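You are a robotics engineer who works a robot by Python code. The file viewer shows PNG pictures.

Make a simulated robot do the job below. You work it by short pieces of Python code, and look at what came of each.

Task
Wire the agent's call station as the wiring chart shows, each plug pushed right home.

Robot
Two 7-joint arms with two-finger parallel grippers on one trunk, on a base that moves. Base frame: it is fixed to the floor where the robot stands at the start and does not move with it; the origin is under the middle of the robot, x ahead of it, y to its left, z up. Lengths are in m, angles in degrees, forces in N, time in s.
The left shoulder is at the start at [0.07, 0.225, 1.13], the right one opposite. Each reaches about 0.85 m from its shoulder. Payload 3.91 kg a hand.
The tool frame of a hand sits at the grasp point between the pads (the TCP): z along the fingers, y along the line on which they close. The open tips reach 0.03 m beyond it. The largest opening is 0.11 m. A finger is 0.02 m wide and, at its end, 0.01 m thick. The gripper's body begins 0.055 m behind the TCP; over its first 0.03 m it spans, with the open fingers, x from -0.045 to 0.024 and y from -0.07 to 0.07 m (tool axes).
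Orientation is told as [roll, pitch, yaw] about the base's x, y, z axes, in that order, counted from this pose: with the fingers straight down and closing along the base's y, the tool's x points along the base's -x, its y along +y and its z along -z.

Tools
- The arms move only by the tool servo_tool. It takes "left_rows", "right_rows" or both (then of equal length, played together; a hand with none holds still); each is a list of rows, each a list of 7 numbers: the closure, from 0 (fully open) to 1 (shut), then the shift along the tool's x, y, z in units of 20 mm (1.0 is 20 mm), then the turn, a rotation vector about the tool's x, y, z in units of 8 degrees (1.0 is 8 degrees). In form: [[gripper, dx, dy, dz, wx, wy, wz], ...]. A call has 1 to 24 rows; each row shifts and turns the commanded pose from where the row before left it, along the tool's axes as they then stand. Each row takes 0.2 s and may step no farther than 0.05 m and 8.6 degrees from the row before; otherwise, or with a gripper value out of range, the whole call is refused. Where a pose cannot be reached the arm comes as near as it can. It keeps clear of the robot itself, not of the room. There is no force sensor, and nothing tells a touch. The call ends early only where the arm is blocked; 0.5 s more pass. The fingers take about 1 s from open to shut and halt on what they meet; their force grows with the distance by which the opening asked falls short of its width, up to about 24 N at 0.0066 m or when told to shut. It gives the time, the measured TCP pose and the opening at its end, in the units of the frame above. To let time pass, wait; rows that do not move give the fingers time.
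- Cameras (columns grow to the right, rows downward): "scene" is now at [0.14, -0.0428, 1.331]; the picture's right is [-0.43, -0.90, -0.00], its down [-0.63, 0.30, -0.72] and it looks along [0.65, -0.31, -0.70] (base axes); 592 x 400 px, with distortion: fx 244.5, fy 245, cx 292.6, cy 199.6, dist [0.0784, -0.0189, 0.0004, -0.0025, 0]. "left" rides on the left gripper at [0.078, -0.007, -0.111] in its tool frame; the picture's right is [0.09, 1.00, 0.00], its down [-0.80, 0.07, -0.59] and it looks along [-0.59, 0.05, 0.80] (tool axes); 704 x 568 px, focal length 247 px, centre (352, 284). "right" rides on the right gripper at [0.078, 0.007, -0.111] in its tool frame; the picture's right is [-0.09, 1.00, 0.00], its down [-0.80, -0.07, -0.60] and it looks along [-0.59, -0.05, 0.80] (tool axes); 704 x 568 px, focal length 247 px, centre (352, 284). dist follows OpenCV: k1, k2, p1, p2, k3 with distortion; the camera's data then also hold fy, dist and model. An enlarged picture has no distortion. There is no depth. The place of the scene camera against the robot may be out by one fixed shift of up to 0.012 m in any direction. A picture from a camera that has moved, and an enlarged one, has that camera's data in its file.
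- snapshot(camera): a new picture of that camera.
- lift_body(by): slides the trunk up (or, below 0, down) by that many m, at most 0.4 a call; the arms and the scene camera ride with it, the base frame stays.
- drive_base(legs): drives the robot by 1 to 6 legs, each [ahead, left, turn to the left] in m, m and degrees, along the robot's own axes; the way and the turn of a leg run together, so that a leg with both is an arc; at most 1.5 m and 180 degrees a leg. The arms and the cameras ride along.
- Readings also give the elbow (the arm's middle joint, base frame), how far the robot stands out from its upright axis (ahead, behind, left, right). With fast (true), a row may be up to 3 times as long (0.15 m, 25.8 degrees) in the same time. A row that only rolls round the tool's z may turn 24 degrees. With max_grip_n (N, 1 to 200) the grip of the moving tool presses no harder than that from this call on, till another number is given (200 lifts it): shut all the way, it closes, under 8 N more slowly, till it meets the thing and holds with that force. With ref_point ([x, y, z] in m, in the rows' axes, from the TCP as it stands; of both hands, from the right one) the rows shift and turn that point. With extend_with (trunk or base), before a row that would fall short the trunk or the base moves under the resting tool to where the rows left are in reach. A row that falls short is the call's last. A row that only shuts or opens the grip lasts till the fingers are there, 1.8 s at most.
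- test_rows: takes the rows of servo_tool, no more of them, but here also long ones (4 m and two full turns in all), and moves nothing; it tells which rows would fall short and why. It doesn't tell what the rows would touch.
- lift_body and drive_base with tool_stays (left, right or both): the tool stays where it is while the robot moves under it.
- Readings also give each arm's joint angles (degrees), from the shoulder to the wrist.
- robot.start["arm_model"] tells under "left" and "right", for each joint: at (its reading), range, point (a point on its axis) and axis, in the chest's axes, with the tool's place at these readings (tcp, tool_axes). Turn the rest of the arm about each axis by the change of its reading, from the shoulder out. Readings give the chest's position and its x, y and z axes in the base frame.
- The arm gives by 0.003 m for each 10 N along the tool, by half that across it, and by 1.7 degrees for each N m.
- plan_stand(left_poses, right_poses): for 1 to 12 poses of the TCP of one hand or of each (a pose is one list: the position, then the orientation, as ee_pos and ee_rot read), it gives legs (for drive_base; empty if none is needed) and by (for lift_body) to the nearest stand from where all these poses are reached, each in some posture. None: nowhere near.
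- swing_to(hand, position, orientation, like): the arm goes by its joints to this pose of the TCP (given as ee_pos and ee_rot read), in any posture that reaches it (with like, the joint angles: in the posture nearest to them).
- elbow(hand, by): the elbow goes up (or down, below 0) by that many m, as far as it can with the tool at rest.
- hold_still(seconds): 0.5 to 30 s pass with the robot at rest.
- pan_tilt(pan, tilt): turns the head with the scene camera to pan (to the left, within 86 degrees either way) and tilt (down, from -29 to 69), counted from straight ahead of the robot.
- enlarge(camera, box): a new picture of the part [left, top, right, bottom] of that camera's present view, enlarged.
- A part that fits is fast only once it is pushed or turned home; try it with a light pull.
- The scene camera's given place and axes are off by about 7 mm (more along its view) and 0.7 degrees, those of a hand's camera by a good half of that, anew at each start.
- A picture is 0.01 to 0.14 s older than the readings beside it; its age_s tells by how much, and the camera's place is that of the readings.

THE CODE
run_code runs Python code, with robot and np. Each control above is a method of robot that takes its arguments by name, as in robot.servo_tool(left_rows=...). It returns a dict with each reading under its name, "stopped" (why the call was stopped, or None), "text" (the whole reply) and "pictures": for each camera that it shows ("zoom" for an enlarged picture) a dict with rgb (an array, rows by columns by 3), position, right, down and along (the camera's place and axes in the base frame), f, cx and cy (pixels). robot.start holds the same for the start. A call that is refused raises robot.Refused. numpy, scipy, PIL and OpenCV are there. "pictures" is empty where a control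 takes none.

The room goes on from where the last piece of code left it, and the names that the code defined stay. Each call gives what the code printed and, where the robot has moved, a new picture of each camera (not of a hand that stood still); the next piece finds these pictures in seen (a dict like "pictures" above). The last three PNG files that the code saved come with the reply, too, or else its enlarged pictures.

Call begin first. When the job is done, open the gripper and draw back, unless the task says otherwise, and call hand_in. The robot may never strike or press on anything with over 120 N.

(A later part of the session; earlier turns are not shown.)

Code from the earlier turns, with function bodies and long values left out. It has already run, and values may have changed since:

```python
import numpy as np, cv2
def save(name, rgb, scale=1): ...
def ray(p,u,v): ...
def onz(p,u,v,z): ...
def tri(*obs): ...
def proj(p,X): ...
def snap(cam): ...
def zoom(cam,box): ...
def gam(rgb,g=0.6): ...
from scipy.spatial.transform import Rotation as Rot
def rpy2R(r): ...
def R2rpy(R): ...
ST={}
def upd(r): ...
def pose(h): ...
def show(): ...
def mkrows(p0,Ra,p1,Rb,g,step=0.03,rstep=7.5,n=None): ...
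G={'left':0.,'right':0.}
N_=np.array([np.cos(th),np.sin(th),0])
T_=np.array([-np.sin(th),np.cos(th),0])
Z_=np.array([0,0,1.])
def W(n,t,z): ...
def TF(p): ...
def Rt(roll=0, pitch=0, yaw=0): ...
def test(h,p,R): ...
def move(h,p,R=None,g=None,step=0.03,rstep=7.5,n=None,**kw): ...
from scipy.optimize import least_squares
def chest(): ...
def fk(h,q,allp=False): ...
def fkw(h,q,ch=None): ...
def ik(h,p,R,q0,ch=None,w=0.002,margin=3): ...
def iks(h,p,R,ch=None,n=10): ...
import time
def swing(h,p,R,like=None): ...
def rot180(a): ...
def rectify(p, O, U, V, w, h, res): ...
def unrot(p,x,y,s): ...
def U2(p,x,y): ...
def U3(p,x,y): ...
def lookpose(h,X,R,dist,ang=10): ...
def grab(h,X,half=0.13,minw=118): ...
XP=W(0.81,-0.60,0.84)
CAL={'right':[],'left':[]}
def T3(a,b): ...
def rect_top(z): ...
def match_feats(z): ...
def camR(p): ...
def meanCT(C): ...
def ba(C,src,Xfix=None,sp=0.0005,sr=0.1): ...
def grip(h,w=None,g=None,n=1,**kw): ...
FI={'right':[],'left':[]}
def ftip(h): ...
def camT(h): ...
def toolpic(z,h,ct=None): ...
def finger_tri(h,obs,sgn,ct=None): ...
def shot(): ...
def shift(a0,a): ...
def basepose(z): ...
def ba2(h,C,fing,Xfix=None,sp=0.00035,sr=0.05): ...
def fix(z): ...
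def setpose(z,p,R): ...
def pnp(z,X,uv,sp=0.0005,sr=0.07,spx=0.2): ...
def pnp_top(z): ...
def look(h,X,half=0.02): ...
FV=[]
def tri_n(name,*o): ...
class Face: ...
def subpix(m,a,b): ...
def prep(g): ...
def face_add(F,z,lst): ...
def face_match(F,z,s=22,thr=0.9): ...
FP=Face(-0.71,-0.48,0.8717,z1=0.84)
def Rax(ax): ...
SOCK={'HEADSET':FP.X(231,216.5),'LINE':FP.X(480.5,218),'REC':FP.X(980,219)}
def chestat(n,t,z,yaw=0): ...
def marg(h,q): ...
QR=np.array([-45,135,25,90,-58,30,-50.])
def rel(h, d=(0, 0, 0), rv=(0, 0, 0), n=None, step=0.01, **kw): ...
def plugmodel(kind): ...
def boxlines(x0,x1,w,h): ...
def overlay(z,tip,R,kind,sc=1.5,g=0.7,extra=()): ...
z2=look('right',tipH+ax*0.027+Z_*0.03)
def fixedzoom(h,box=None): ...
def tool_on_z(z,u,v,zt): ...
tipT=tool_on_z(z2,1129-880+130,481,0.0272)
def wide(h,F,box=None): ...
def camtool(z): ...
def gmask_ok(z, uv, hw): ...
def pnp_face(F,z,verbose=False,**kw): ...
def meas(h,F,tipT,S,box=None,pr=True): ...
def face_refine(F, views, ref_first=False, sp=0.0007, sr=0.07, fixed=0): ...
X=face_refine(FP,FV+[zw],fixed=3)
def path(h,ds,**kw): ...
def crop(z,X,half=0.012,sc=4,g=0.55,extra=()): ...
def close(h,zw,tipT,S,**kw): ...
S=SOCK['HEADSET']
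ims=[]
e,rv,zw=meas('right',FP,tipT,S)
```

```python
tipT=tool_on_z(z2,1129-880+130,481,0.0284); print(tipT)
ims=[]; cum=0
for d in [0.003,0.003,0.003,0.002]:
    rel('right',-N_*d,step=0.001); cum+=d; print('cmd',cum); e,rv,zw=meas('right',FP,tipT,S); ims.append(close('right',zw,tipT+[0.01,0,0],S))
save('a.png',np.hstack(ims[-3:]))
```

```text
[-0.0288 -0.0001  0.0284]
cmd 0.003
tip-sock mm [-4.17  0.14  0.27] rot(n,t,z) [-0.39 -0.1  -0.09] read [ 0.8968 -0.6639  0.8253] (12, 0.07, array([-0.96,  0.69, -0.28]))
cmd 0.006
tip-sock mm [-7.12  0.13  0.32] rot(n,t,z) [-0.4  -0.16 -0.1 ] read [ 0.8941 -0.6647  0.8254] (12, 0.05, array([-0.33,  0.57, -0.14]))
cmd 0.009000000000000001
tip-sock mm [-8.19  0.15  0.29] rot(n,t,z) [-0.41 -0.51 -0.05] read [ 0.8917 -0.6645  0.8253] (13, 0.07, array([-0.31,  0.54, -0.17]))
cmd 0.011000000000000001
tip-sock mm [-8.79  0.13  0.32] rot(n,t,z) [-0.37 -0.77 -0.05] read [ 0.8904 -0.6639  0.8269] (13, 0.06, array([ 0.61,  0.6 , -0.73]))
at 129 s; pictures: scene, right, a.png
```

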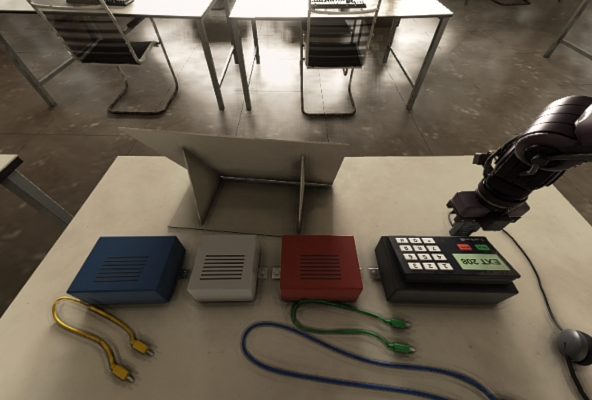

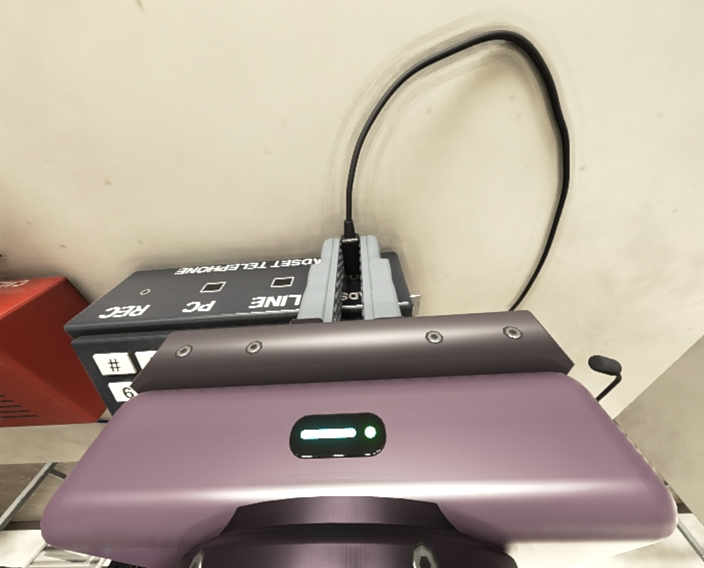

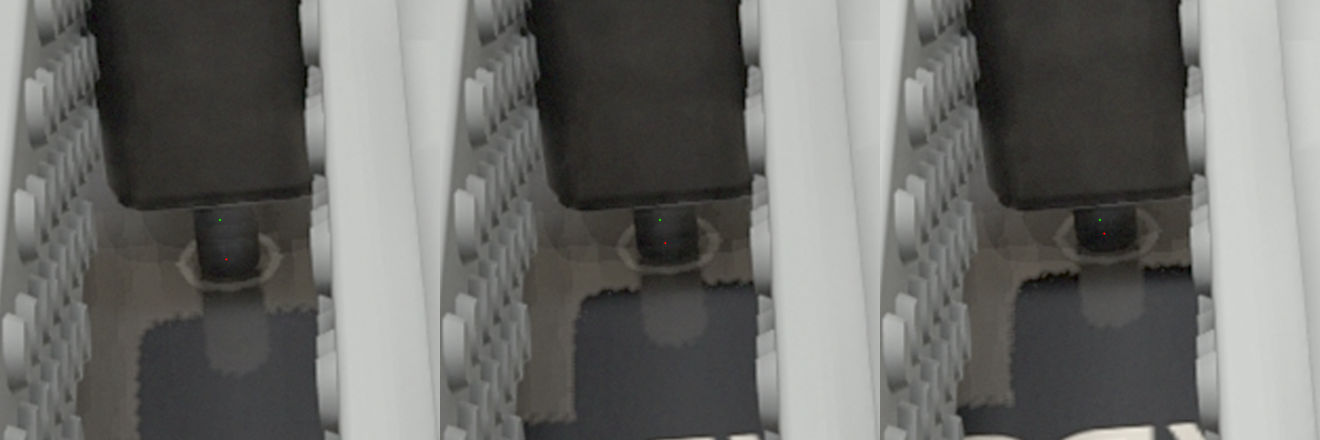

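```python
ims=[]
def relp(h,d,rv,ref,n=2):
    # shift d and turn rv (base axes, deg) about the tool point ref
    p,R=pose(h); Rb=Rot.from_rotvec(np.radians(rv)).as_matrix()@R
    rows=mkrows(p,R,p+np.array(d)+R@ref-Rb@ref,Rb,G[h],n=n)
    return upd(robot.servo_tool(**{h+'_rows':rows}))
relp('right',-N_*0.0005,T_*0.7,tipT); e,rv,zw=meas('right',FP,tipT,S); ims.append(close('right',zw,tipT+[0.01,0,0],S))
for d in [0.0015,0.0015]:
    rel('right',-N_*d,step=0.001); cum+=d; print('cmd',cum); e,rv,zw=meas('right',FP,tipT,S); ims.append(close('right',zw,tipT+[0.01,0,0],S))
save('a.png',np.hstack(ims[-3:]))
```

```text
tip-sock mm [-9.39  0.14  0.33] rot(n,t,z) [-0.41 -0.08  0.04] read [ 0.8902 -0.6639  0.8265] (13, 0.06, array([ 0.79,  0.41, -0.21]))
cmd 0.0125
tip-sock mm [-9.39  0.13  0.34] rot(n,t,z) [-0.43 -0.11  0.07] read [ 0.8901 -0.6639  0.8266] (13, 0.07, array([ 0.87,  0.32, -0.24]))
cmd 0.014
tip-sock mm [-12.17   0.13   0.37] rot(n,t,z) [-0.41 -0.01  0.04] read [ 0.888  -0.6632  0.8263] (13, 0.06, array([-0.44, -0.13, -0.13]))
at 131 s; pictures: scene, right, a.png
```

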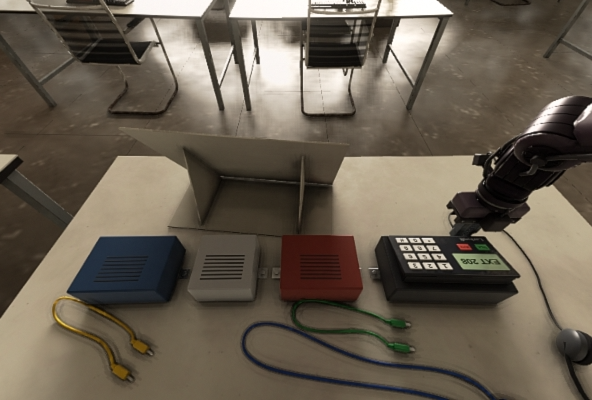

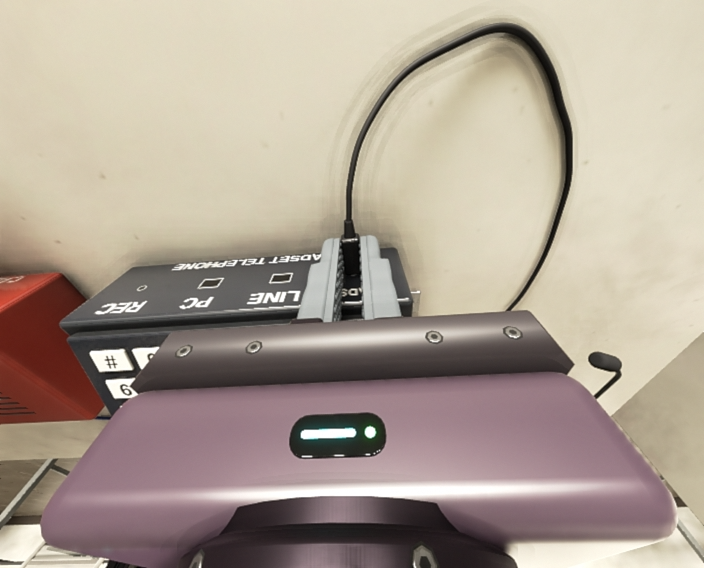

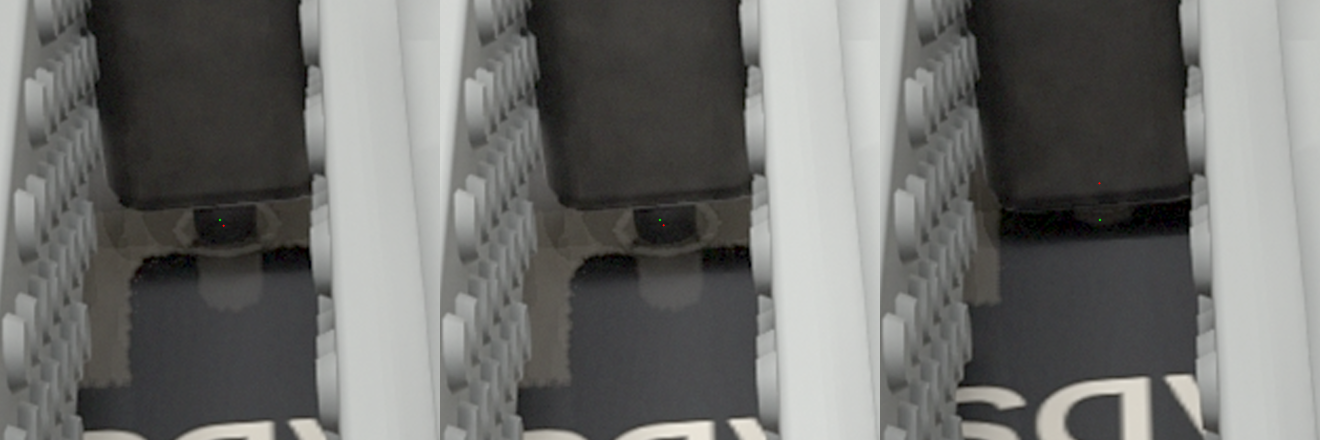

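```python
def settle(s=0.6): upd(robot.hold_still(seconds=s))
ims=[]
settle(); e,rv,zw=meas('right',FP,tipT,S)
for d in [0.0015,0.0015,0.0015]:
    rel('right',-N_*d,step=0.001); settle(); cum+=d; print('cmd',cum); e,rv,zw=meas('right',FP,tipT,S); ims.append(close('right',zw,tipT+[0.015,0,0],S,half=0.018))
save('a.png',np.hstack(ims[-3:]))
```

```text
tip-sock mm [-12.32   0.14   0.35] rot(n,t,z) [-0.41  0.09  0.03] read [ 0.888  -0.6632  0.8263] (13, 0.06, array([-0.54, -0.16, -0.22]))
cmd 0.0155
tip-sock mm [-13.63   0.13   0.39] rot(n,t,z) [-0.37  0.02  0.02] read [ 0.8869 -0.665   0.8254] (13, 0.06, array([ 0.16,  0.82, -0.43]))
cmd 0.017
tip-sock mm [-13.71   0.14   0.35] rot(n,t,z) [-0.41 -0.12  0.02] read [ 0.8868 -0.665   0.8255] (13, 0.06, array([ 0.23,  1.1 , -0.37]))
cmd 0.018500000000000003
tip-sock mm [-13.76   0.14   0.29] rot(n,t,z) [-0.39 -0.58  0.01] read [ 0.8857 -0.6642  0.8257] (13, 0.06, array([ 0.49,  0.17, -0.28]))
at 136 s; pictures: scene, a.png
```

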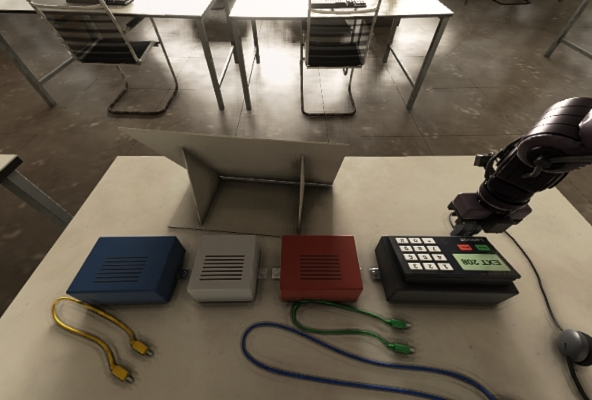

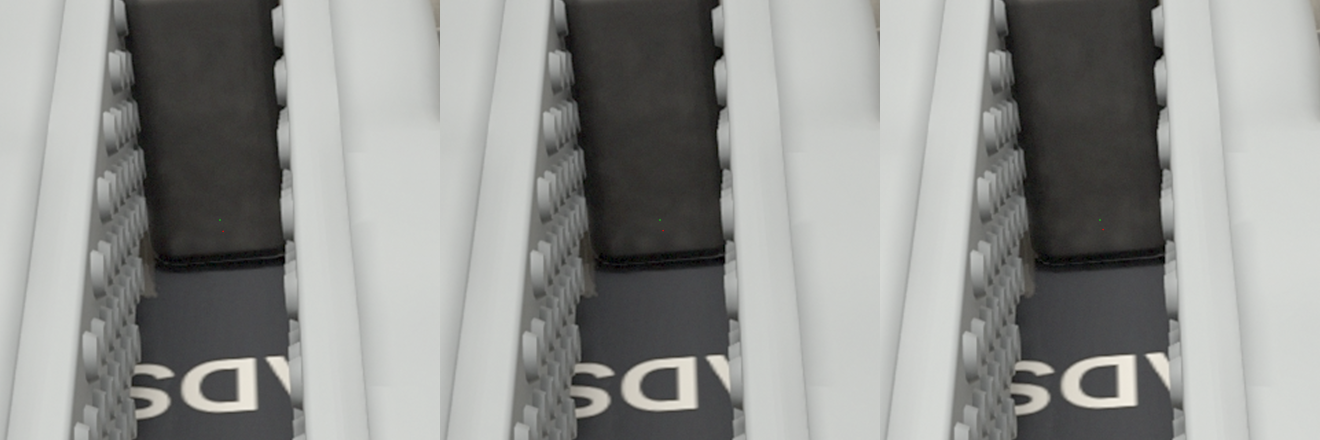

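```python
relp('right',N_*0.003,-T_*0.5,tipT); settle(); e,rv,zw=meas('right',FP,tipT,S)
for d in [0.002,0.0015,0.0015]:
    rel('right',N_*d,step=0.001); settle(); e,rv,zw=meas('right',FP,tipT,S)
save('a.png',close('right',zw,tipT+[0.015,0,0],S,half=0.018))
```

```text
tip-sock mm [-13.77   0.15   0.31] rot(n,t,z) [-0.35 -0.5  -0.03] read [ 0.8858 -0.6642  0.8256] (13, 0.06, array([ 0.46,  0.1 , -0.24]))
tip-sock mm [-13.76   0.14   0.33] rot(n,t,z) [-0.33 -0.4  -0.07] read [ 0.8858 -0.6643  0.8256] (13, 0.06, array([ 0.56,  0.12, -0.45]))
tip-sock mm [-13.77   0.14   0.35] rot(n,t,z) [-0.32 -0.2  -0.09] read [ 0.8859 -0.6643  0.8255] (13, 0.05, array([0.28, 0.93, 0.23]))
tip-sock mm [-13.71   0.12   0.4 ] rot(n,t,z) [-0.34  0.15 -0.06] read [ 0.8861 -0.6642  0.8254] (13, 0.07, array([ 0.28,  0.44, -0.25]))
at 140 s; pictures: scene, a.png
```

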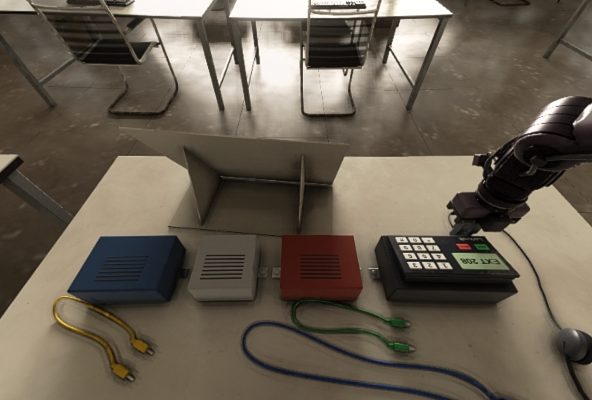

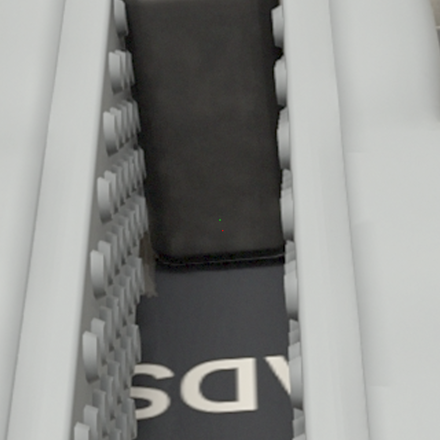

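```python
rel('right',N_*0.0012,step=0.001); settle(); e,rv,zw=meas('right',FP,tipT,S)
rel('right',-N_*0.0025,step=0.001); settle(); e,rv,zw=meas('right',FP,tipT,S)
grip('right',0.02); grip('right',0.034)
rel('right',Z_*0.05+N_*0.004); 
move('right',W(0.805,-0.655,0.95),Rt(0,0,180)); settle()
z=look('right',S+N_*0.015); zz=pnp_top(look('right',XP,0.12)); print(zz.get('fit'))
save('a.png',gam(z['rgb'],0.6),1.5)
```

```text
tip-sock mm [-13.7    0.13   0.39] rot(n,t,z) [-0.33  0.38 -0.08] read [ 0.8862 -0.6642  0.8253] (13, 0.06, array([0.25, 0.39, 0.03]))
tip-sock mm [-13.69   0.13   0.35] rot(n,t,z) [-0.36  0.1  -0.03] read [ 0.8861 -0.6642  0.8254] (13, 0.07, array([0.21, 0.32, 0.05]))
move err right [ 0.0017  0.     -0.0016] 0.14
(21, 0.04, array([ 0.18, -0.12, -0.28]), array([ 0.03, -0.03, -0.02]))
at 148 s; pictures: scene, right, a.png
```

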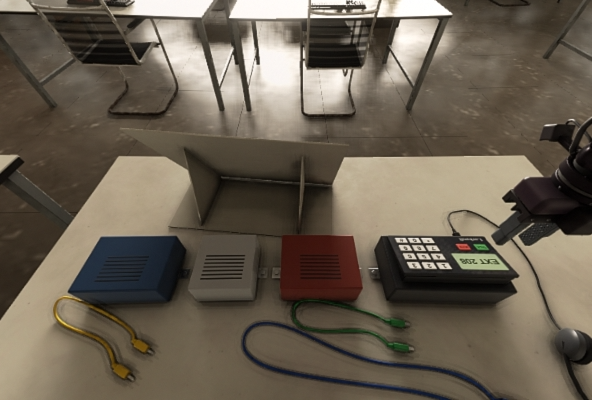

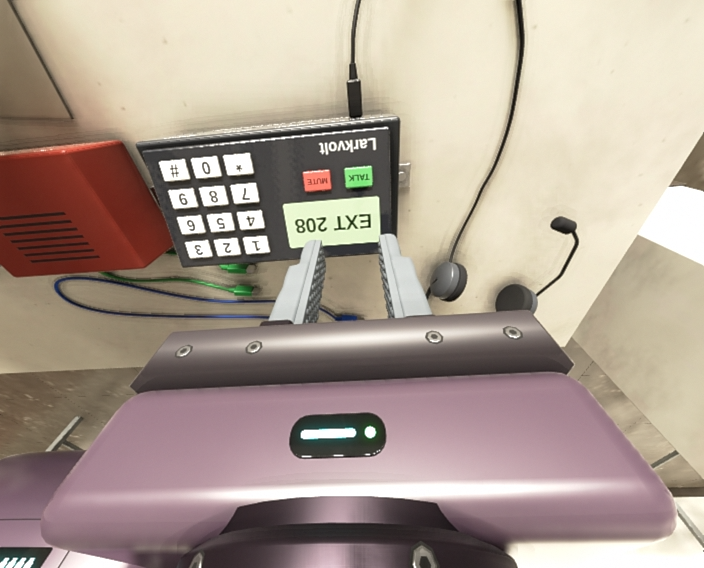

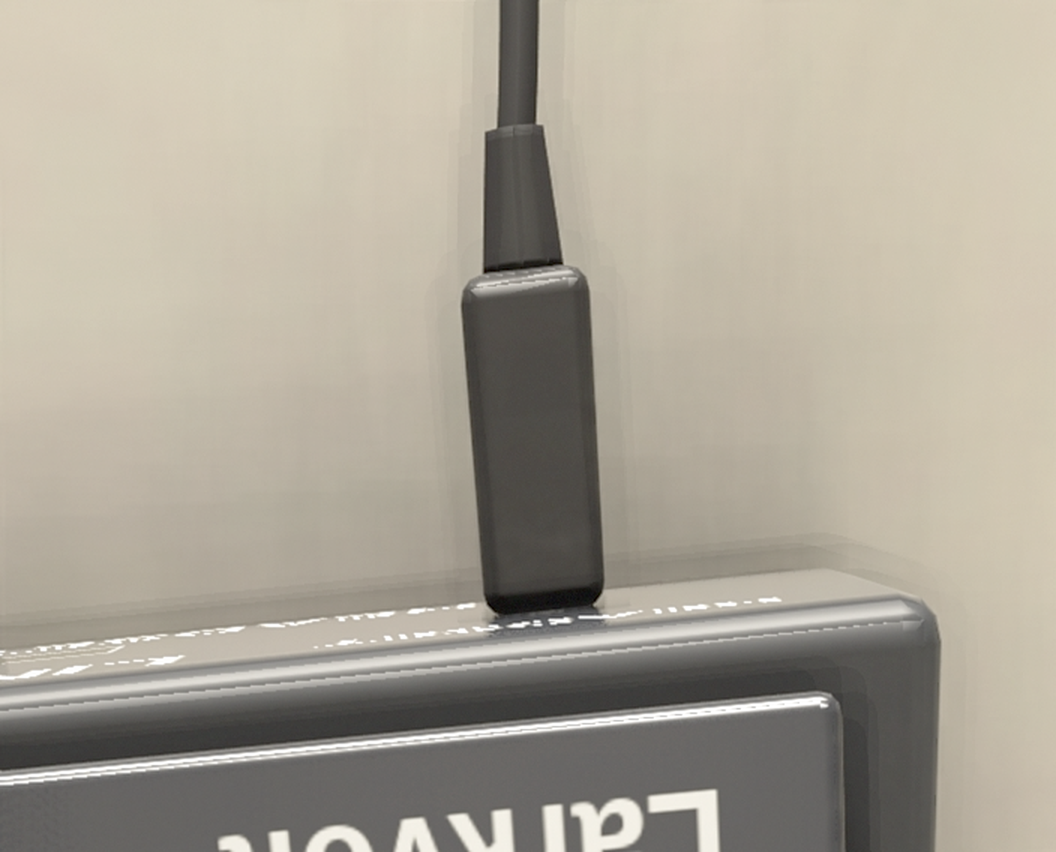

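```python
t0=time.time()
def best(h,p,R,ch,seeds):
    b=None
    for s in seeds:
        q,e,ea=ik(h,p,R,np.array(s,float),ch,margin=0.5,w=0.004)
        sc=marg(h,q) if e<0.003 and ea<1 else -e*1000-ea
        if b is None or sc>b[0]: b=(sc,q)
    return b
for cz in [1.11,1.22,1.32]:
    for nr in [0.45,0.33,0.22]:
        row=[]
        for tr in [0.1,0,-0.1,-0.2,-0.3,-0.4]:
            b=best('right',W(nr,tr,0.825),Rt(0,0,180),chestat(0,0,cz),[QR])
            row.append('%4d'%b[0])
            if tr==-0.1: qq=b[1]
        print(cz,nr,' '.join(row),qq.round(0))
print(time.time()-t0)
```

```text
1.11 0.45 -142  -78  -24    3   13   19 [-65. 146.  57. 112. -59.  11. -14.]
1.11 0.33 -128  -62   -7    7   10   18 [-65. 146.  60. 131. -63.   5.   4.]
1.11 0.22 -134  -69  -28  -41  -29    2 [-65. 146.  61. 143. -61.   6.  15.]
1.22 0.45 -194 -127  -70  -23    0    3 [-65. 146.  37. 114. -35.   3. -17.]
1.22 0.33 -180 -111  -51    0    8   24 [-65. 146.  36. 129. -37.  -6.  -8.]
1.22 0.22 -185 -116  -56   -6    5   13 [-65. 146.  31. 143. -33. -17.  -3.]
1.32 0.45 -258 -195 -140  -97  -68  -57 [-65. 146.  25. 115. -20.  -1. -21.]
1.32 0.33 -244 -179 -122  -76  -44  -21 [-65. 146.  21. 127. -19.  -8. -18.]
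1.32 0.22 -249 -184 -128  -81  -32   28 [-65. 146.  15. 138. -16. -16. -18.]
5.807487726211548
at 148 s; pictures: none, as the robot has not moved
```

```python
t0=time.time()
SE=[[40,40,-50,80,40,-60,0],[40,40,50,80,-40,-60,0],[60,80,-90,90,-60,0,0],[100,60,-120,90,-60,20,-30],[20,90,0,80,-60,0,0],[30,20,0,40,0,-70,100],[-20,90,20,80,-60,0,-30],[130,-13,133,96,54,35,11]]
for cz in [1.11,1.25,1.38]:
    for nr in [0.52,0.45,0.33]:
        for tr in [0.0,-0.12,-0.25]:
            b=best('right',W(nr,tr,0.825),Rt(0,0,180),chestat(0,0,cz),SE)
            print(cz,nr,tr,'%4d'%b[0],b[1].round(0),TF(fkw('right',b[1],chestat(0,0,cz))[2][3]).round(2))
print(time.time()-t0)
```

```text
1.11 0.52 0.0   19 [ 107.    3. -121.   77.  -64.   23.  -16.] [ 0.36 -0.22  1.19]
1.11 0.52 -0.12   18 [ 109.   22. -123.   89.  -65.   18.  -25.] [ 0.34 -0.32  1.19]
1.11 0.52 -0.25   14 [ 110.   41. -124.   91.  -69.   15.  -42.] [ 0.3  -0.41  1.18]
1.11 0.45 0.0   21 [ 110.    8. -119.   95.  -62.   18.   -4.] [ 0.35 -0.25  1.21]
1.11 0.45 -0.12   19 [ 112.   29. -122.  106.  -65.   13.  -15.] [ 0.32 -0.35  1.2 ]
1.11 0.45 -0.25   13 [ 113.   51. -123.  109.  -71.    9.  -35.] [ 0.26 -0.45  1.18]
1.11 0.33 0.0   23 [ 114.    9. -115.  119.  -60.   11.   17.] [ 0.34 -0.25  1.22]
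1.11 0.33 -0.12   12 [ 114.   35. -120.  132.  -65.    5.    3.] [ 0.31 -0.38  1.21]
1.11 0.33 -0.25    8 [-40. 128.  26. 136. -56.   6. -21.] [ 0.2  -0.45  1.25]
1.25 0.52 0.0   18 [  82.    1. -113.   60.  -66.    5.  -28.] [ 0.36 -0.21  1.2 ]
1.25 0.52 -0.12   19 [  84.   21. -113.   75.  -64.    1.  -35.] [ 0.35 -0.32  1.21]
1.25 0.52 -0.25   19 [  83.   39. -110.   78.  -65.   -0.  -51.] [ 0.31 -0.4   1.21]
1.25 0.45 0.0   19 [  85.    7. -115.   81.  -64.   -1.  -16.] [ 0.37 -0.24  1.21]
1.25 0.45 -0.12   20 [  85.   28. -114.   93.  -64.   -6.  -26.] [ 0.34 -0.35  1.22]
1.25 0.45 -0.25   19 [  81.   49. -109.   96.  -65.   -8.  -45.] [ 0.27 -0.44  1.21]
1.25 0.33 0.0   20 [  85.    9. -118.  104.  -63.  -11.    4.] [ 0.37 -0.25  1.22]
1.25 0.33 -0.12   19 [  83.   35. -116.  116.  -64.  -18.  -12.] [ 0.32 -0.38  1.21]
1.25 0.33 -0.25   17 [  71.   64. -103.  119.  -66.  -22.  -39.] [ 0.21 -0.49  1.2 ]
1.38 0.52 0.0   17 [  40.   -6.  -40.   34.  -47.  -61. -102.] [ 0.27 -0.18  1.16]
1.38 0.52 -0.12   24 [ 35.  10. -37.  47. -60. -58. -97.] [ 0.25 -0.26  1.15]
1.38 0.52 -0.25   24 [ 58.  29. -91.  52. -59. -11. -71.] [ 0.3  -0.35  1.24]
1.38 0.45 0.0   23 [ 26.   0. -39.  57. -55. -69. -91.] [ 0.21 -0.21  1.12]
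1.38 0.45 -0.12   24 [ 58.  24. -98.  69. -59. -20. -47.] [ 0.31 -0.33  1.23]
1.38 0.45 -0.25   27 [ 54.  41. -92.  73. -57. -18. -62.] [ 0.26 -0.41  1.24]
1.38 0.33 0.0   29 [  4.   7. -40.  84. -48. -80. -93.] [ 0.1  -0.25  1.08]
1.38 0.33 -0.12   24 [ 47.  35. -94.  93. -60. -36. -40.] [ 0.25 -0.38  1.2 ]
1.38 0.33 -0.25   30 [ 38.  55. -84.  97. -53. -31. -60.] [ 0.19 -0.46  1.24]
29.62835431098938
at 148 s; pictures: none, as the robot has not moved
```

```python
QR=np.array([85,25,-114,90,-64,0,-25.])
ch=chestat(0.43,-0.281,1.25)
for q in iks('left',W(0.88,-0.16,0.825),Rt(0,0,180),ch,n=14): print('L',q.round(0),marg('left',q))
for p in [W(0.78,-0.55,0.95),W(0.78,-0.55,1.0),W(0.78,-0.55,1.05),W(0.85,-0.45,1.05),W(0.75,-0.62,1.0)]:
    for yaw in [180,270]:
        q,e,ea=ik('right',p,Rt(0,0,yaw),QR+[0,0,0,0,0,0,180-yaw],ch); print(TF(p),yaw,q.round(0),round(e,4),round(marg('right',q)))
show()
```

```text
L [  84.   28. -113.   93.  -64.   -6.  -26.] 19.614811800481718
L [  13.    9.  -35.   94.   56. -108.  159.] 7.460151528040939
L [   4.   -8.   -4.   98.  -32. -104. -144.] 10.578759967023615
[ 0.78 -0.55  0.95] 180 [ 109.   68. -120.  129.  -76.   -2.  -32.] 0.0 8
[ 0.78 -0.55  0.95] 270 [ 109.   68. -120.  129.  -76.   -2. -122.] 0.0 8
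[ 0.78 -0.55  1.  ] 180 [ 124.   68. -125.  131.  -80.    7.  -30.] 0.0 4
[ 0.78 -0.55  1.  ] 270 [ 124.   68. -125.  131.  -80.    7. -120.] 0.0 4
[ 0.78 -0.55  1.05] 180 [ 140.   65. -132.  133.  -81.   17.  -29.] 0.0 3
[ 0.78 -0.55  1.05] 270 [ 140.   65. -132.  133.  -81.   17. -119.] 0.0 3
[ 0.85 -0.45  1.05] 180 [ 129.   39. -125.  118.  -69.   22.  -16.] 0.0 15
[ 0.85 -0.45  1.05] 270 [ 129.   39. -125.  118.  -69.   22. -106.] 0.0 15
[ 0.75 -0.62  1.  ] 180 [ 140.   77. -144.  130.  -81.    5.  -41.] 0.0231 3
[ 0.75 -0.62  1.  ] 270 [ 140.   77. -144.  130.  -81.    5. -131.] 0.0232 3
time_s 148.1
left_ee_pos [0.7642, -0.0427, 1.1186]
left_ee_rot [0.0, 0.0, -120.8]
left_gripper_width 0.1101
left_joint angles [15.5, 144.4, 3.4, 115.6, -82.6, 56.7, 3.5]
left_elbow [0.4698, 0.031, 1.3525]
right_ee_pos [0.672, -0.7922, 0.9487]
right_ee_rot [-0.1, 0.1, 169.4]
right_gripper_width 0.0341
right_joint angles [-5.1, 125.6, 5.4, 122.0, -68.4, 29.0, -49.2]
right_elbow [0.3854, -0.8337, 1.2874]
robot x, y, heading [0.3708, -0.3554, -10.9]
stands out [0.481, 0.265, 0.483, 0.549]
chest position [0.3725, -0.3576, 1.1127]
trunk travel left (down, up) [-0.607, 0.333]
at 148 s; pictures: none, as the robot has not moved
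```

```python
move('right',W(0.81,-0.655,0.98),Rt(0,0,180))
upd(robot.lift_body(by=0.14))
upd(robot.drive_base(legs=[[-0.22,0,0]]))
c=TF(ST['chest position']); print(c)
QL=QR.copy()
for h,tr in [('right',-0.22),('left',0.22)]:
    p=W(c[0]+0.43,c[1]+tr,1.06); R=Rt(0,0,180)
    q,e,ea=ik(h,p,R,[129,45,-125,118,-69,22,-16]); print(h,q.round(0),e)
    try: swing(h,p,R,q)
    except robot.Refused as ex: print(ex)
show()
```

```text
[ 0.2032 -0.2816  1.2512]
right [ 132.   46. -128.  116.  -73.   23.  -26.] 2.909399809852898e-06
left [ 133.   47. -128.  118.  -73.   22.  -25.] 3.2175272104197683e-06
time_s 163.1
left_ee_pos [0.6107, -0.1761, 1.061]
left_ee_rot [0.2, -0.1, 169.5]
left_gripper_width 0.1101
left_joint angles [133.4, 48.0, -128.0, 119.2, -73.1, 22.3, -24.5]
left_elbow [0.4646, 0.0723, 1.3876]
right_ee_pos [0.5305, -0.6093, 1.0604]
right_ee_rot [-0.1, -0.1, 169.5]
right_gripper_width 0.0341
right_joint angles [133.2, 46.9, -128.0, 118.5, -72.8, 22.6, -24.9]
right_elbow [0.3051, -0.7858, 1.3906]
robot x, y, heading [0.1527, -0.3148, -10.8]
stands out [0.53, 0.265, 0.514, 0.51]
chest position [0.1582, -0.3148, 1.2516]
trunk travel left (down, up) [-0.746, 0.194]
at 163 s; pictures: scene, right, left
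```

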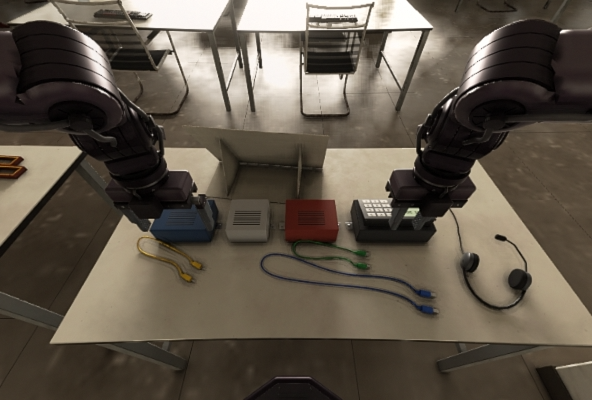

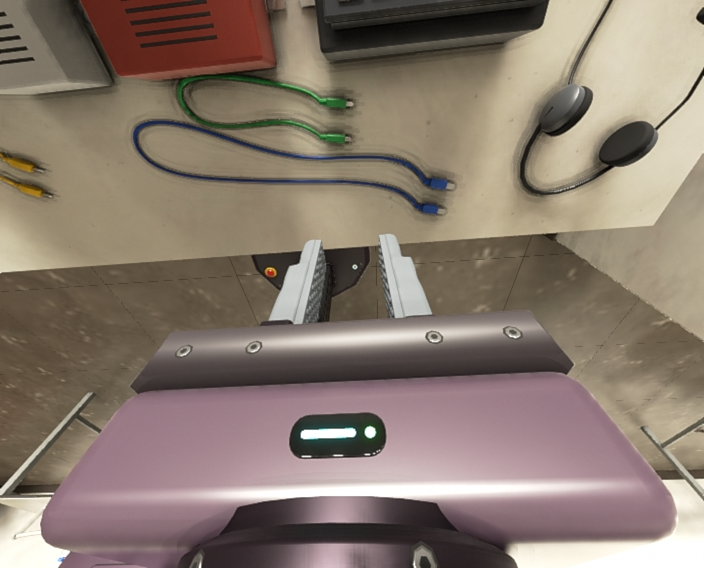

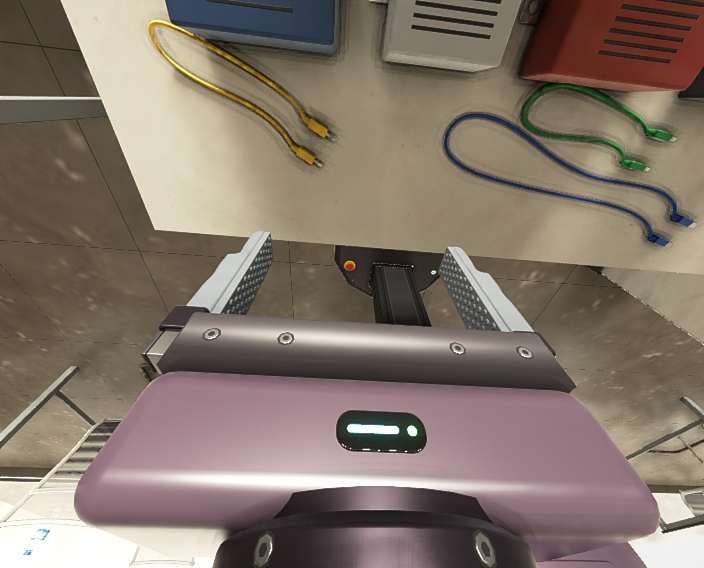

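```python
ZT=0.762
pr=snap('right'); pl=snap('left')
PL0={k:onz(p,u,v,ZT+0.006) for k,(p,u,v) in dict(g1=(pr,338,103),g2=(pr,336,139),b1=(pr,438,185),b2=(pr,430,209),y1=(pl,318,128),y2=(pl,306,155)).items()}
print({k:TF(v) for k,v in PL0.items()})
grip('right',0.11)
PV_={k:[] for k in PL0}
def goto(h,p,R,**kw):
    t=test(h,p,R)
    if not t.startswith('every'): print(h,TF(p),t[:200]); return False
    move(h,p,R,**kw); settle(); return True
XG=(PL0['g1']+PL0['g2'])/2; XB=(PL0['b1']+PL0['b2'])/2
for X,keys in [(XG,['g1','g2']),(XB,['b1','b2'])]:
    for yaw,d,a in [(180,0.25,12),(100,0.26,22),(260,0.25,18)]:
        R=Rt(0,0,yaw); p=lookpose('right',X,R,d,a); p[2]=max(p[2],0.90)
        if yaw==260: goto('right',lookpose('right',X,Rt(0,0,180),0.26,12),Rt(0,0,180))
        if goto('right',p,R):
            for k in keys: PV_[k].append(look('right',PL0[k]))
def mosaic(zs,w=460,h=400,g=0.8):
    out=[]
    for z in zs:
        im=gam(z['rgb'],g); y0=(568-h)//2; x0=(704-w)//2; out.append(im[y0:y0+h,x0:x0+w])
    return np.hstack(out)
save('a.png',np.vstack([mosaic(PV_['g1']),mosaic(PV_['g2'])])); save('b.png',np.vstack([mosaic(PV_['b1']),mosaic(PV_['b2'])]))
```

```text
{'g1': array([ 0.7115, -0.489 ,  0.768 ]), 'g2': array([ 0.6709, -0.4812,  0.768 ]), 'b1': array([ 0.5948, -0.6323,  0.768 ]), 'b2': array([ 0.5573, -0.6236,  0.768 ]), 'y1': array([ 0.6762, -0.012 ,  0.768 ]), 'y2': array([0.641 , 0.0052, 0.768 ])}
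move err right [ 0.0023  0.0014 -0.0008] 0.57
move err right [-0.002  -0.      0.0015] 0.24
move err right [ 0.0017 -0.0012  0.0022] 0.14
at 190 s; pictures: scene, right, a.png, b.png
```

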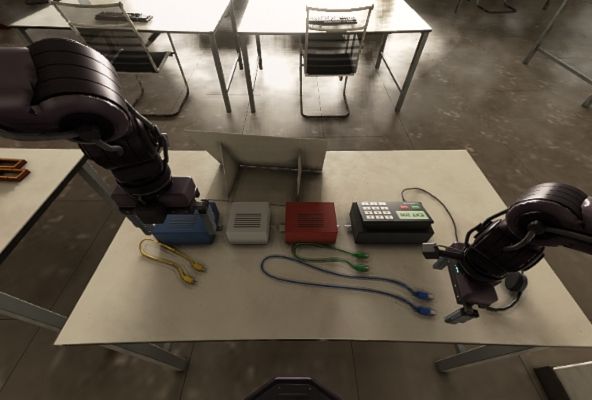

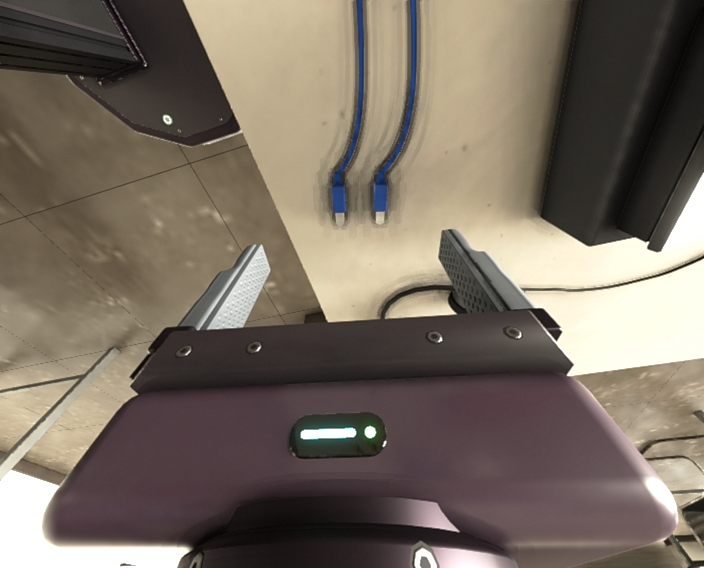

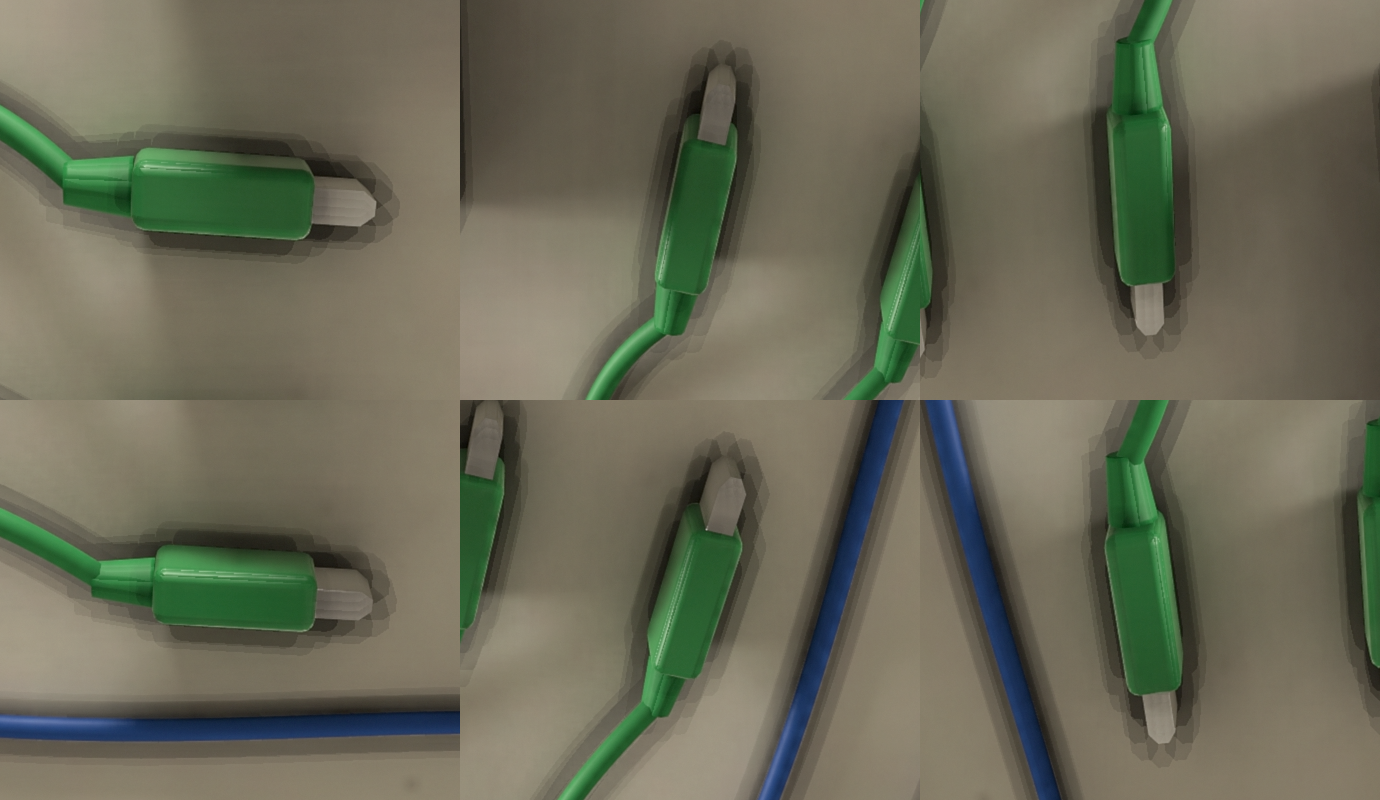

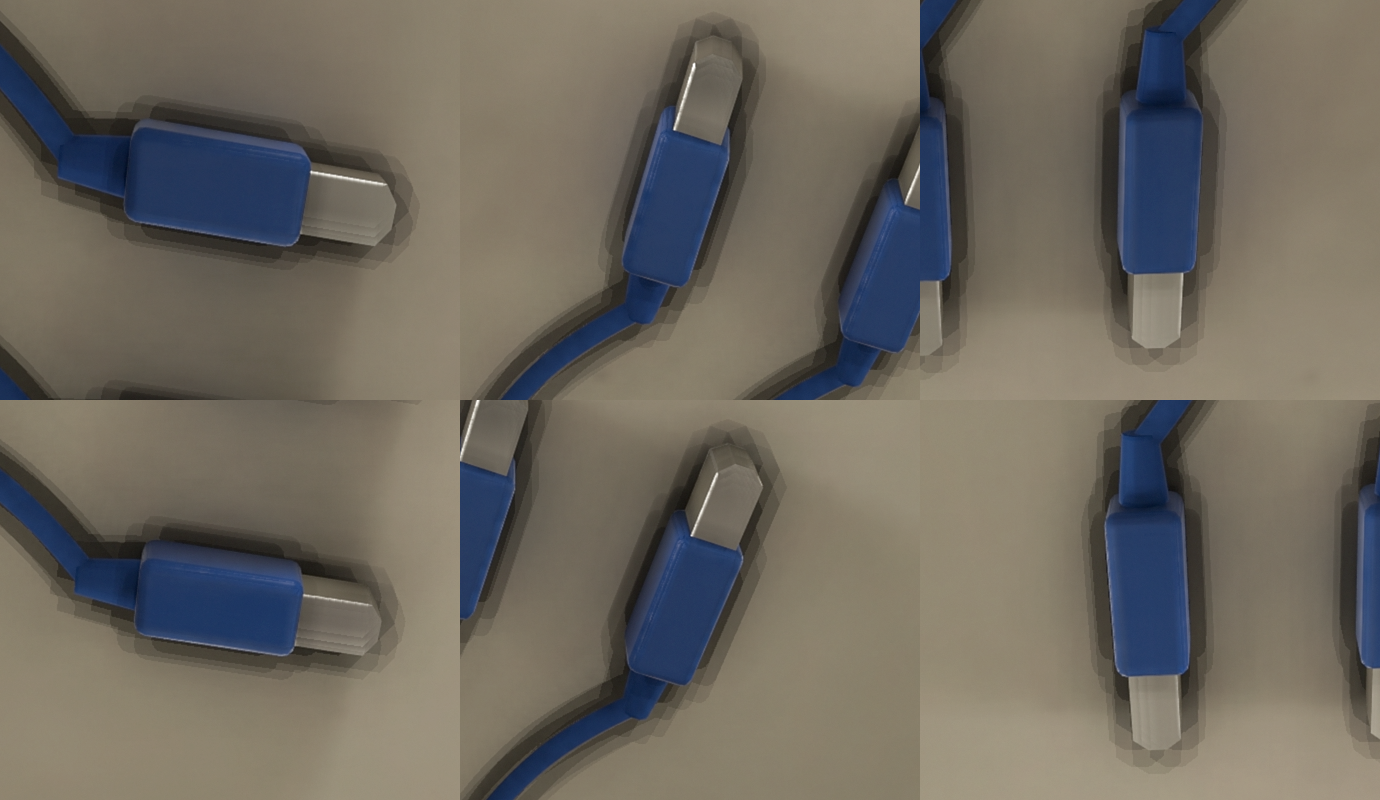

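```python
def M(k,i,x,y): return (PV_[k][i],x-460*i+122,(y%400)+84)
for k,a,b,c,ta,tb,tc in [('g1',(376,208),(722,70),(1150,332),(65,184),(669,330),(1134,40)),('g2',(374,604),(732,464),(1161,741),(93,578),(654,712),(1125,456)),('b1',(396,212),(719,46),(1155,347),(60,163),(638,318),(1164,32)),('b2',(381,628),(735,455),(1156,748),(77,576),(636,714),(1142,434))]:
    t=tri_n(k+' tip',M(k,0,*a),M(k,1,*b),M(k,2,*c)); l=tri_n(k+' tail',M(k,0,*ta),M(k,1,*tb),M(k,2,*tc)); PL0[k+'tip']=t; PL0[k+'tail']=l; print(np.linalg.norm(t-l))
tri_n('b1 top rear near',M('b1',0,128,216),M('b1',1,683,284),M('b1',2,1124,110))
tri_n('b1 top rear far',M('b1',0,137,133),M('b1',1,626,268),M('b1',2,1200,110))
tri_n('g2 top front near',M('g2',0,310,630),M('g2',1,740,539),M('g2',2,1130,692))
tri_n('g2 top front far',M('g2',0,312,580),M('g2',1,700,531),M('g2',2,1176,688))
def curvelen(p,pts,z):
    X=np.array([onz(p,u,v,z) for u,v in pts]); return np.linalg.norm(np.diff(X,axis=0),axis=1).sum()
print('green',curvelen(pr,[(321,101),(300,90),(260,82),(215,76),(188,80),(180,95),(188,113),(212,125),(245,124),(280,121),(300,126),(320,138)],0.764))
print('blue',curvelen(pr,[(424,182),(408,165),(385,158),(300,157),(260,150),(220,136),(180,124),(150,122),(136,135),(138,155),(160,171),(200,178),(300,181),(360,183),(395,191),(416,207)],0.764))
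print('yellow',curvelen(pl,[(305,117),(270,85),(230,58),(190,34),(162,21),(151,28),(158,50),(185,72),(230,96),(265,114),(293,145)],0.764))
move('right',W(0.62,-0.64,1.02),Rt(0,0,180))
move('left',W(0.63,-0.2,1.04),Rt(0,0,180))
upd(robot.drive_base(legs=[[0.05,-0.28,0],[0.09,0,0]])); show()
```

```text
g1 tip [ 0.7072 -0.5102  0.7707] [0.0004, 0.0003, 0.0003]
g1 tail [ 0.7135 -0.4649  0.77  ] [0.0005, 0.0007, 0.0002]
0.045709998643777276
g2 tip [ 0.6671 -0.5046  0.7709] [0.0002, 0.0002, 0.0002]
g2 tail [ 0.6741 -0.4595  0.7703] [0.0006, 0.0008, 0.0003]
0.04563853697518438
b1 tip [ 0.5905 -0.657   0.771 ] [0.0007, 0.0008, 0.0004]
b1 tail [ 0.6011 -0.6086  0.7695] [0.001, 0.0007, 0.0002]
0.0495939864520496
b2 tip [ 0.5514 -0.6479  0.7708] [0.0011, 0.0018, 0.0009]
b2 tail [ 0.5624 -0.5996  0.7691] [0.0005, 0.0003, 0.0003]
0.04956171823828824
b1 top rear near [ 0.5934 -0.6174  0.7726] [0.0004, 0.0007, 0.0004]
b1 top rear far [ 0.6039 -0.62    0.774 ] [0.0005, 0.0003, 0.0003]
g2 top front near [ 0.6648 -0.4939  0.7745] [0.0002, 0.0004, 0.0002]
g2 top front far [ 0.6722 -0.4947  0.7749] [0.0007, 0.001, 0.0005]
green 0.39798547966045805
blue 0.9101802549086914
yellow 0.3956325200398835
time_s 198.7
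left_ee_pos [0.6667, -0.6164, 1.037]
left_ee_rot [-0.2, -0.1, 169.5]
left_gripper_width 0.1101
left_joint angles [122.7, 25.2, -118.2, 114.0, -66.2, 21.4, -3.7]
left_elbow [0.6064, -0.3476, 1.3992]
right_ee_pos [0.576, -1.0475, 1.0195]
right_ee_rot [0.0, -0.1, 169.6]
right_gripper_width 0.1099
right_joint angles [126.0, 72.0, -126.3, 113.5, -84.2, 8.8, -51.9]
right_elbow [0.3035, -1.1488, 1.3116]
robot x, y, heading [0.2327, -0.617, -10.8]
stands out [0.525, 0.265, 0.408, 0.581]
chest position [0.2435, -0.6213, 1.2561]
trunk travel left (down, up) [-0.751, 0.189]
at 199 s; pictures: scene, right, left
```

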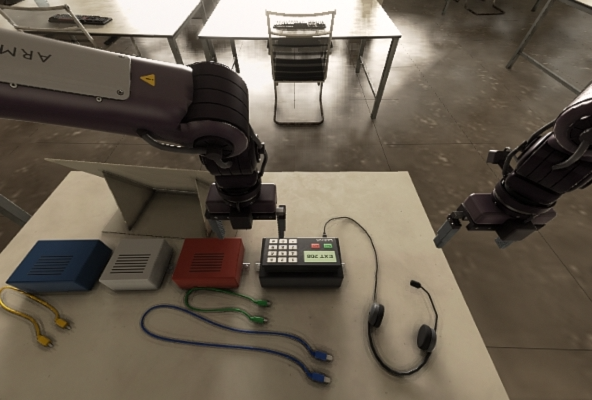

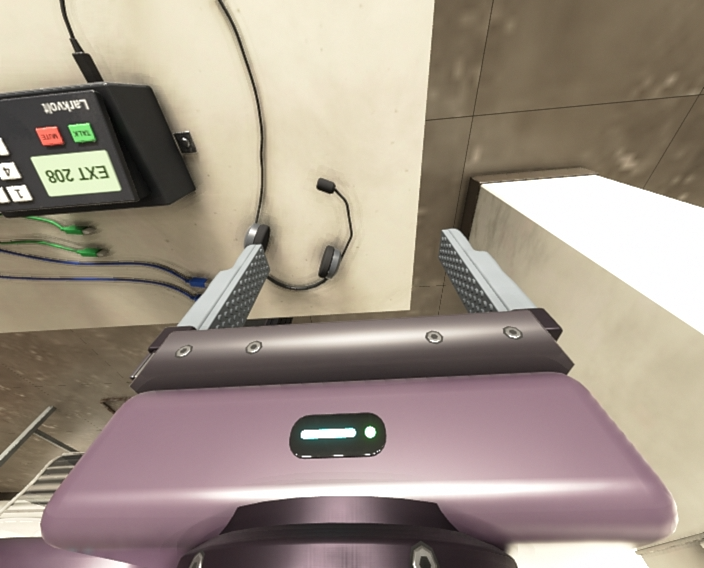

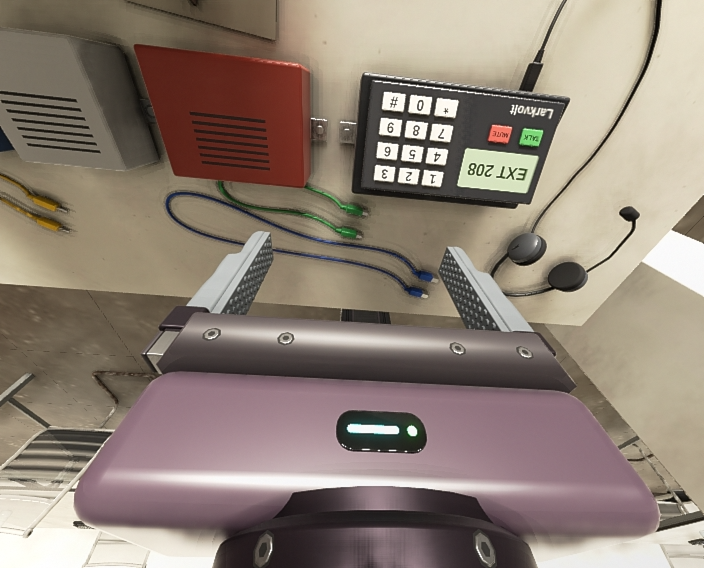

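```python
CAL['left']=[]
plan=[(0,0,180,0.25,10),(0,0,225,0.25,14),(0,0,270,0.26,14),(15,0,200,0.24,18),(0,15,170,0.25,8),(0,0,135,0.24,12),(0,0,90,0.26,10),(-15,0,140,0.25,12),(0,-12,180,0.25,18)]
for ro,pi,ya,d,a in plan:
    R=Rt(0,0,ya)@Rot.from_euler('xy',[ro,pi],degrees=True).as_matrix(); p=lookpose('left',XP,R,d,a)
    if goto('left',p,R): CAL['left'].append(grab('left',XP))
FI['left']=[]
for w in [0.11,0.06,0.016]:
    grip('left',w); settle(); FI['left'].append(ftip('left')); print(FI['left'][-1]['w'])
for z in CAL['left']: z['ft']=match_feats(z)
print([len(z['ft']) for z in CAL['left']])
save('a.png',FI['left'][0]['rgb'],1.5);save('b.png',FI['left'][1]['rgb'],1.5);save('c.png',FI['left'][2]['rgb'],1.5)
```

```text
move err left [ 0.001  -0.0018  0.0001] 0.5
left [ 0.8191 -0.6362  0.9514] left hand would fall short: row 3 (row 3: the arm would meet the robot's body; short by 0.002 m and 4.0 degrees; another posture of the arm reaches the last pose; with extend_with the robot looks for 
move err left [-0.001   0.0025 -0.002 ] 0.2
move err left [-0.0007 -0.0017  0.0015] 0.41
0.1101
0.0601
0.0164
[21, 19, 17, 21, 20, 20, 20, 21]
at 224 s; pictures: scene, left, a.png, b.png, c.png
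```

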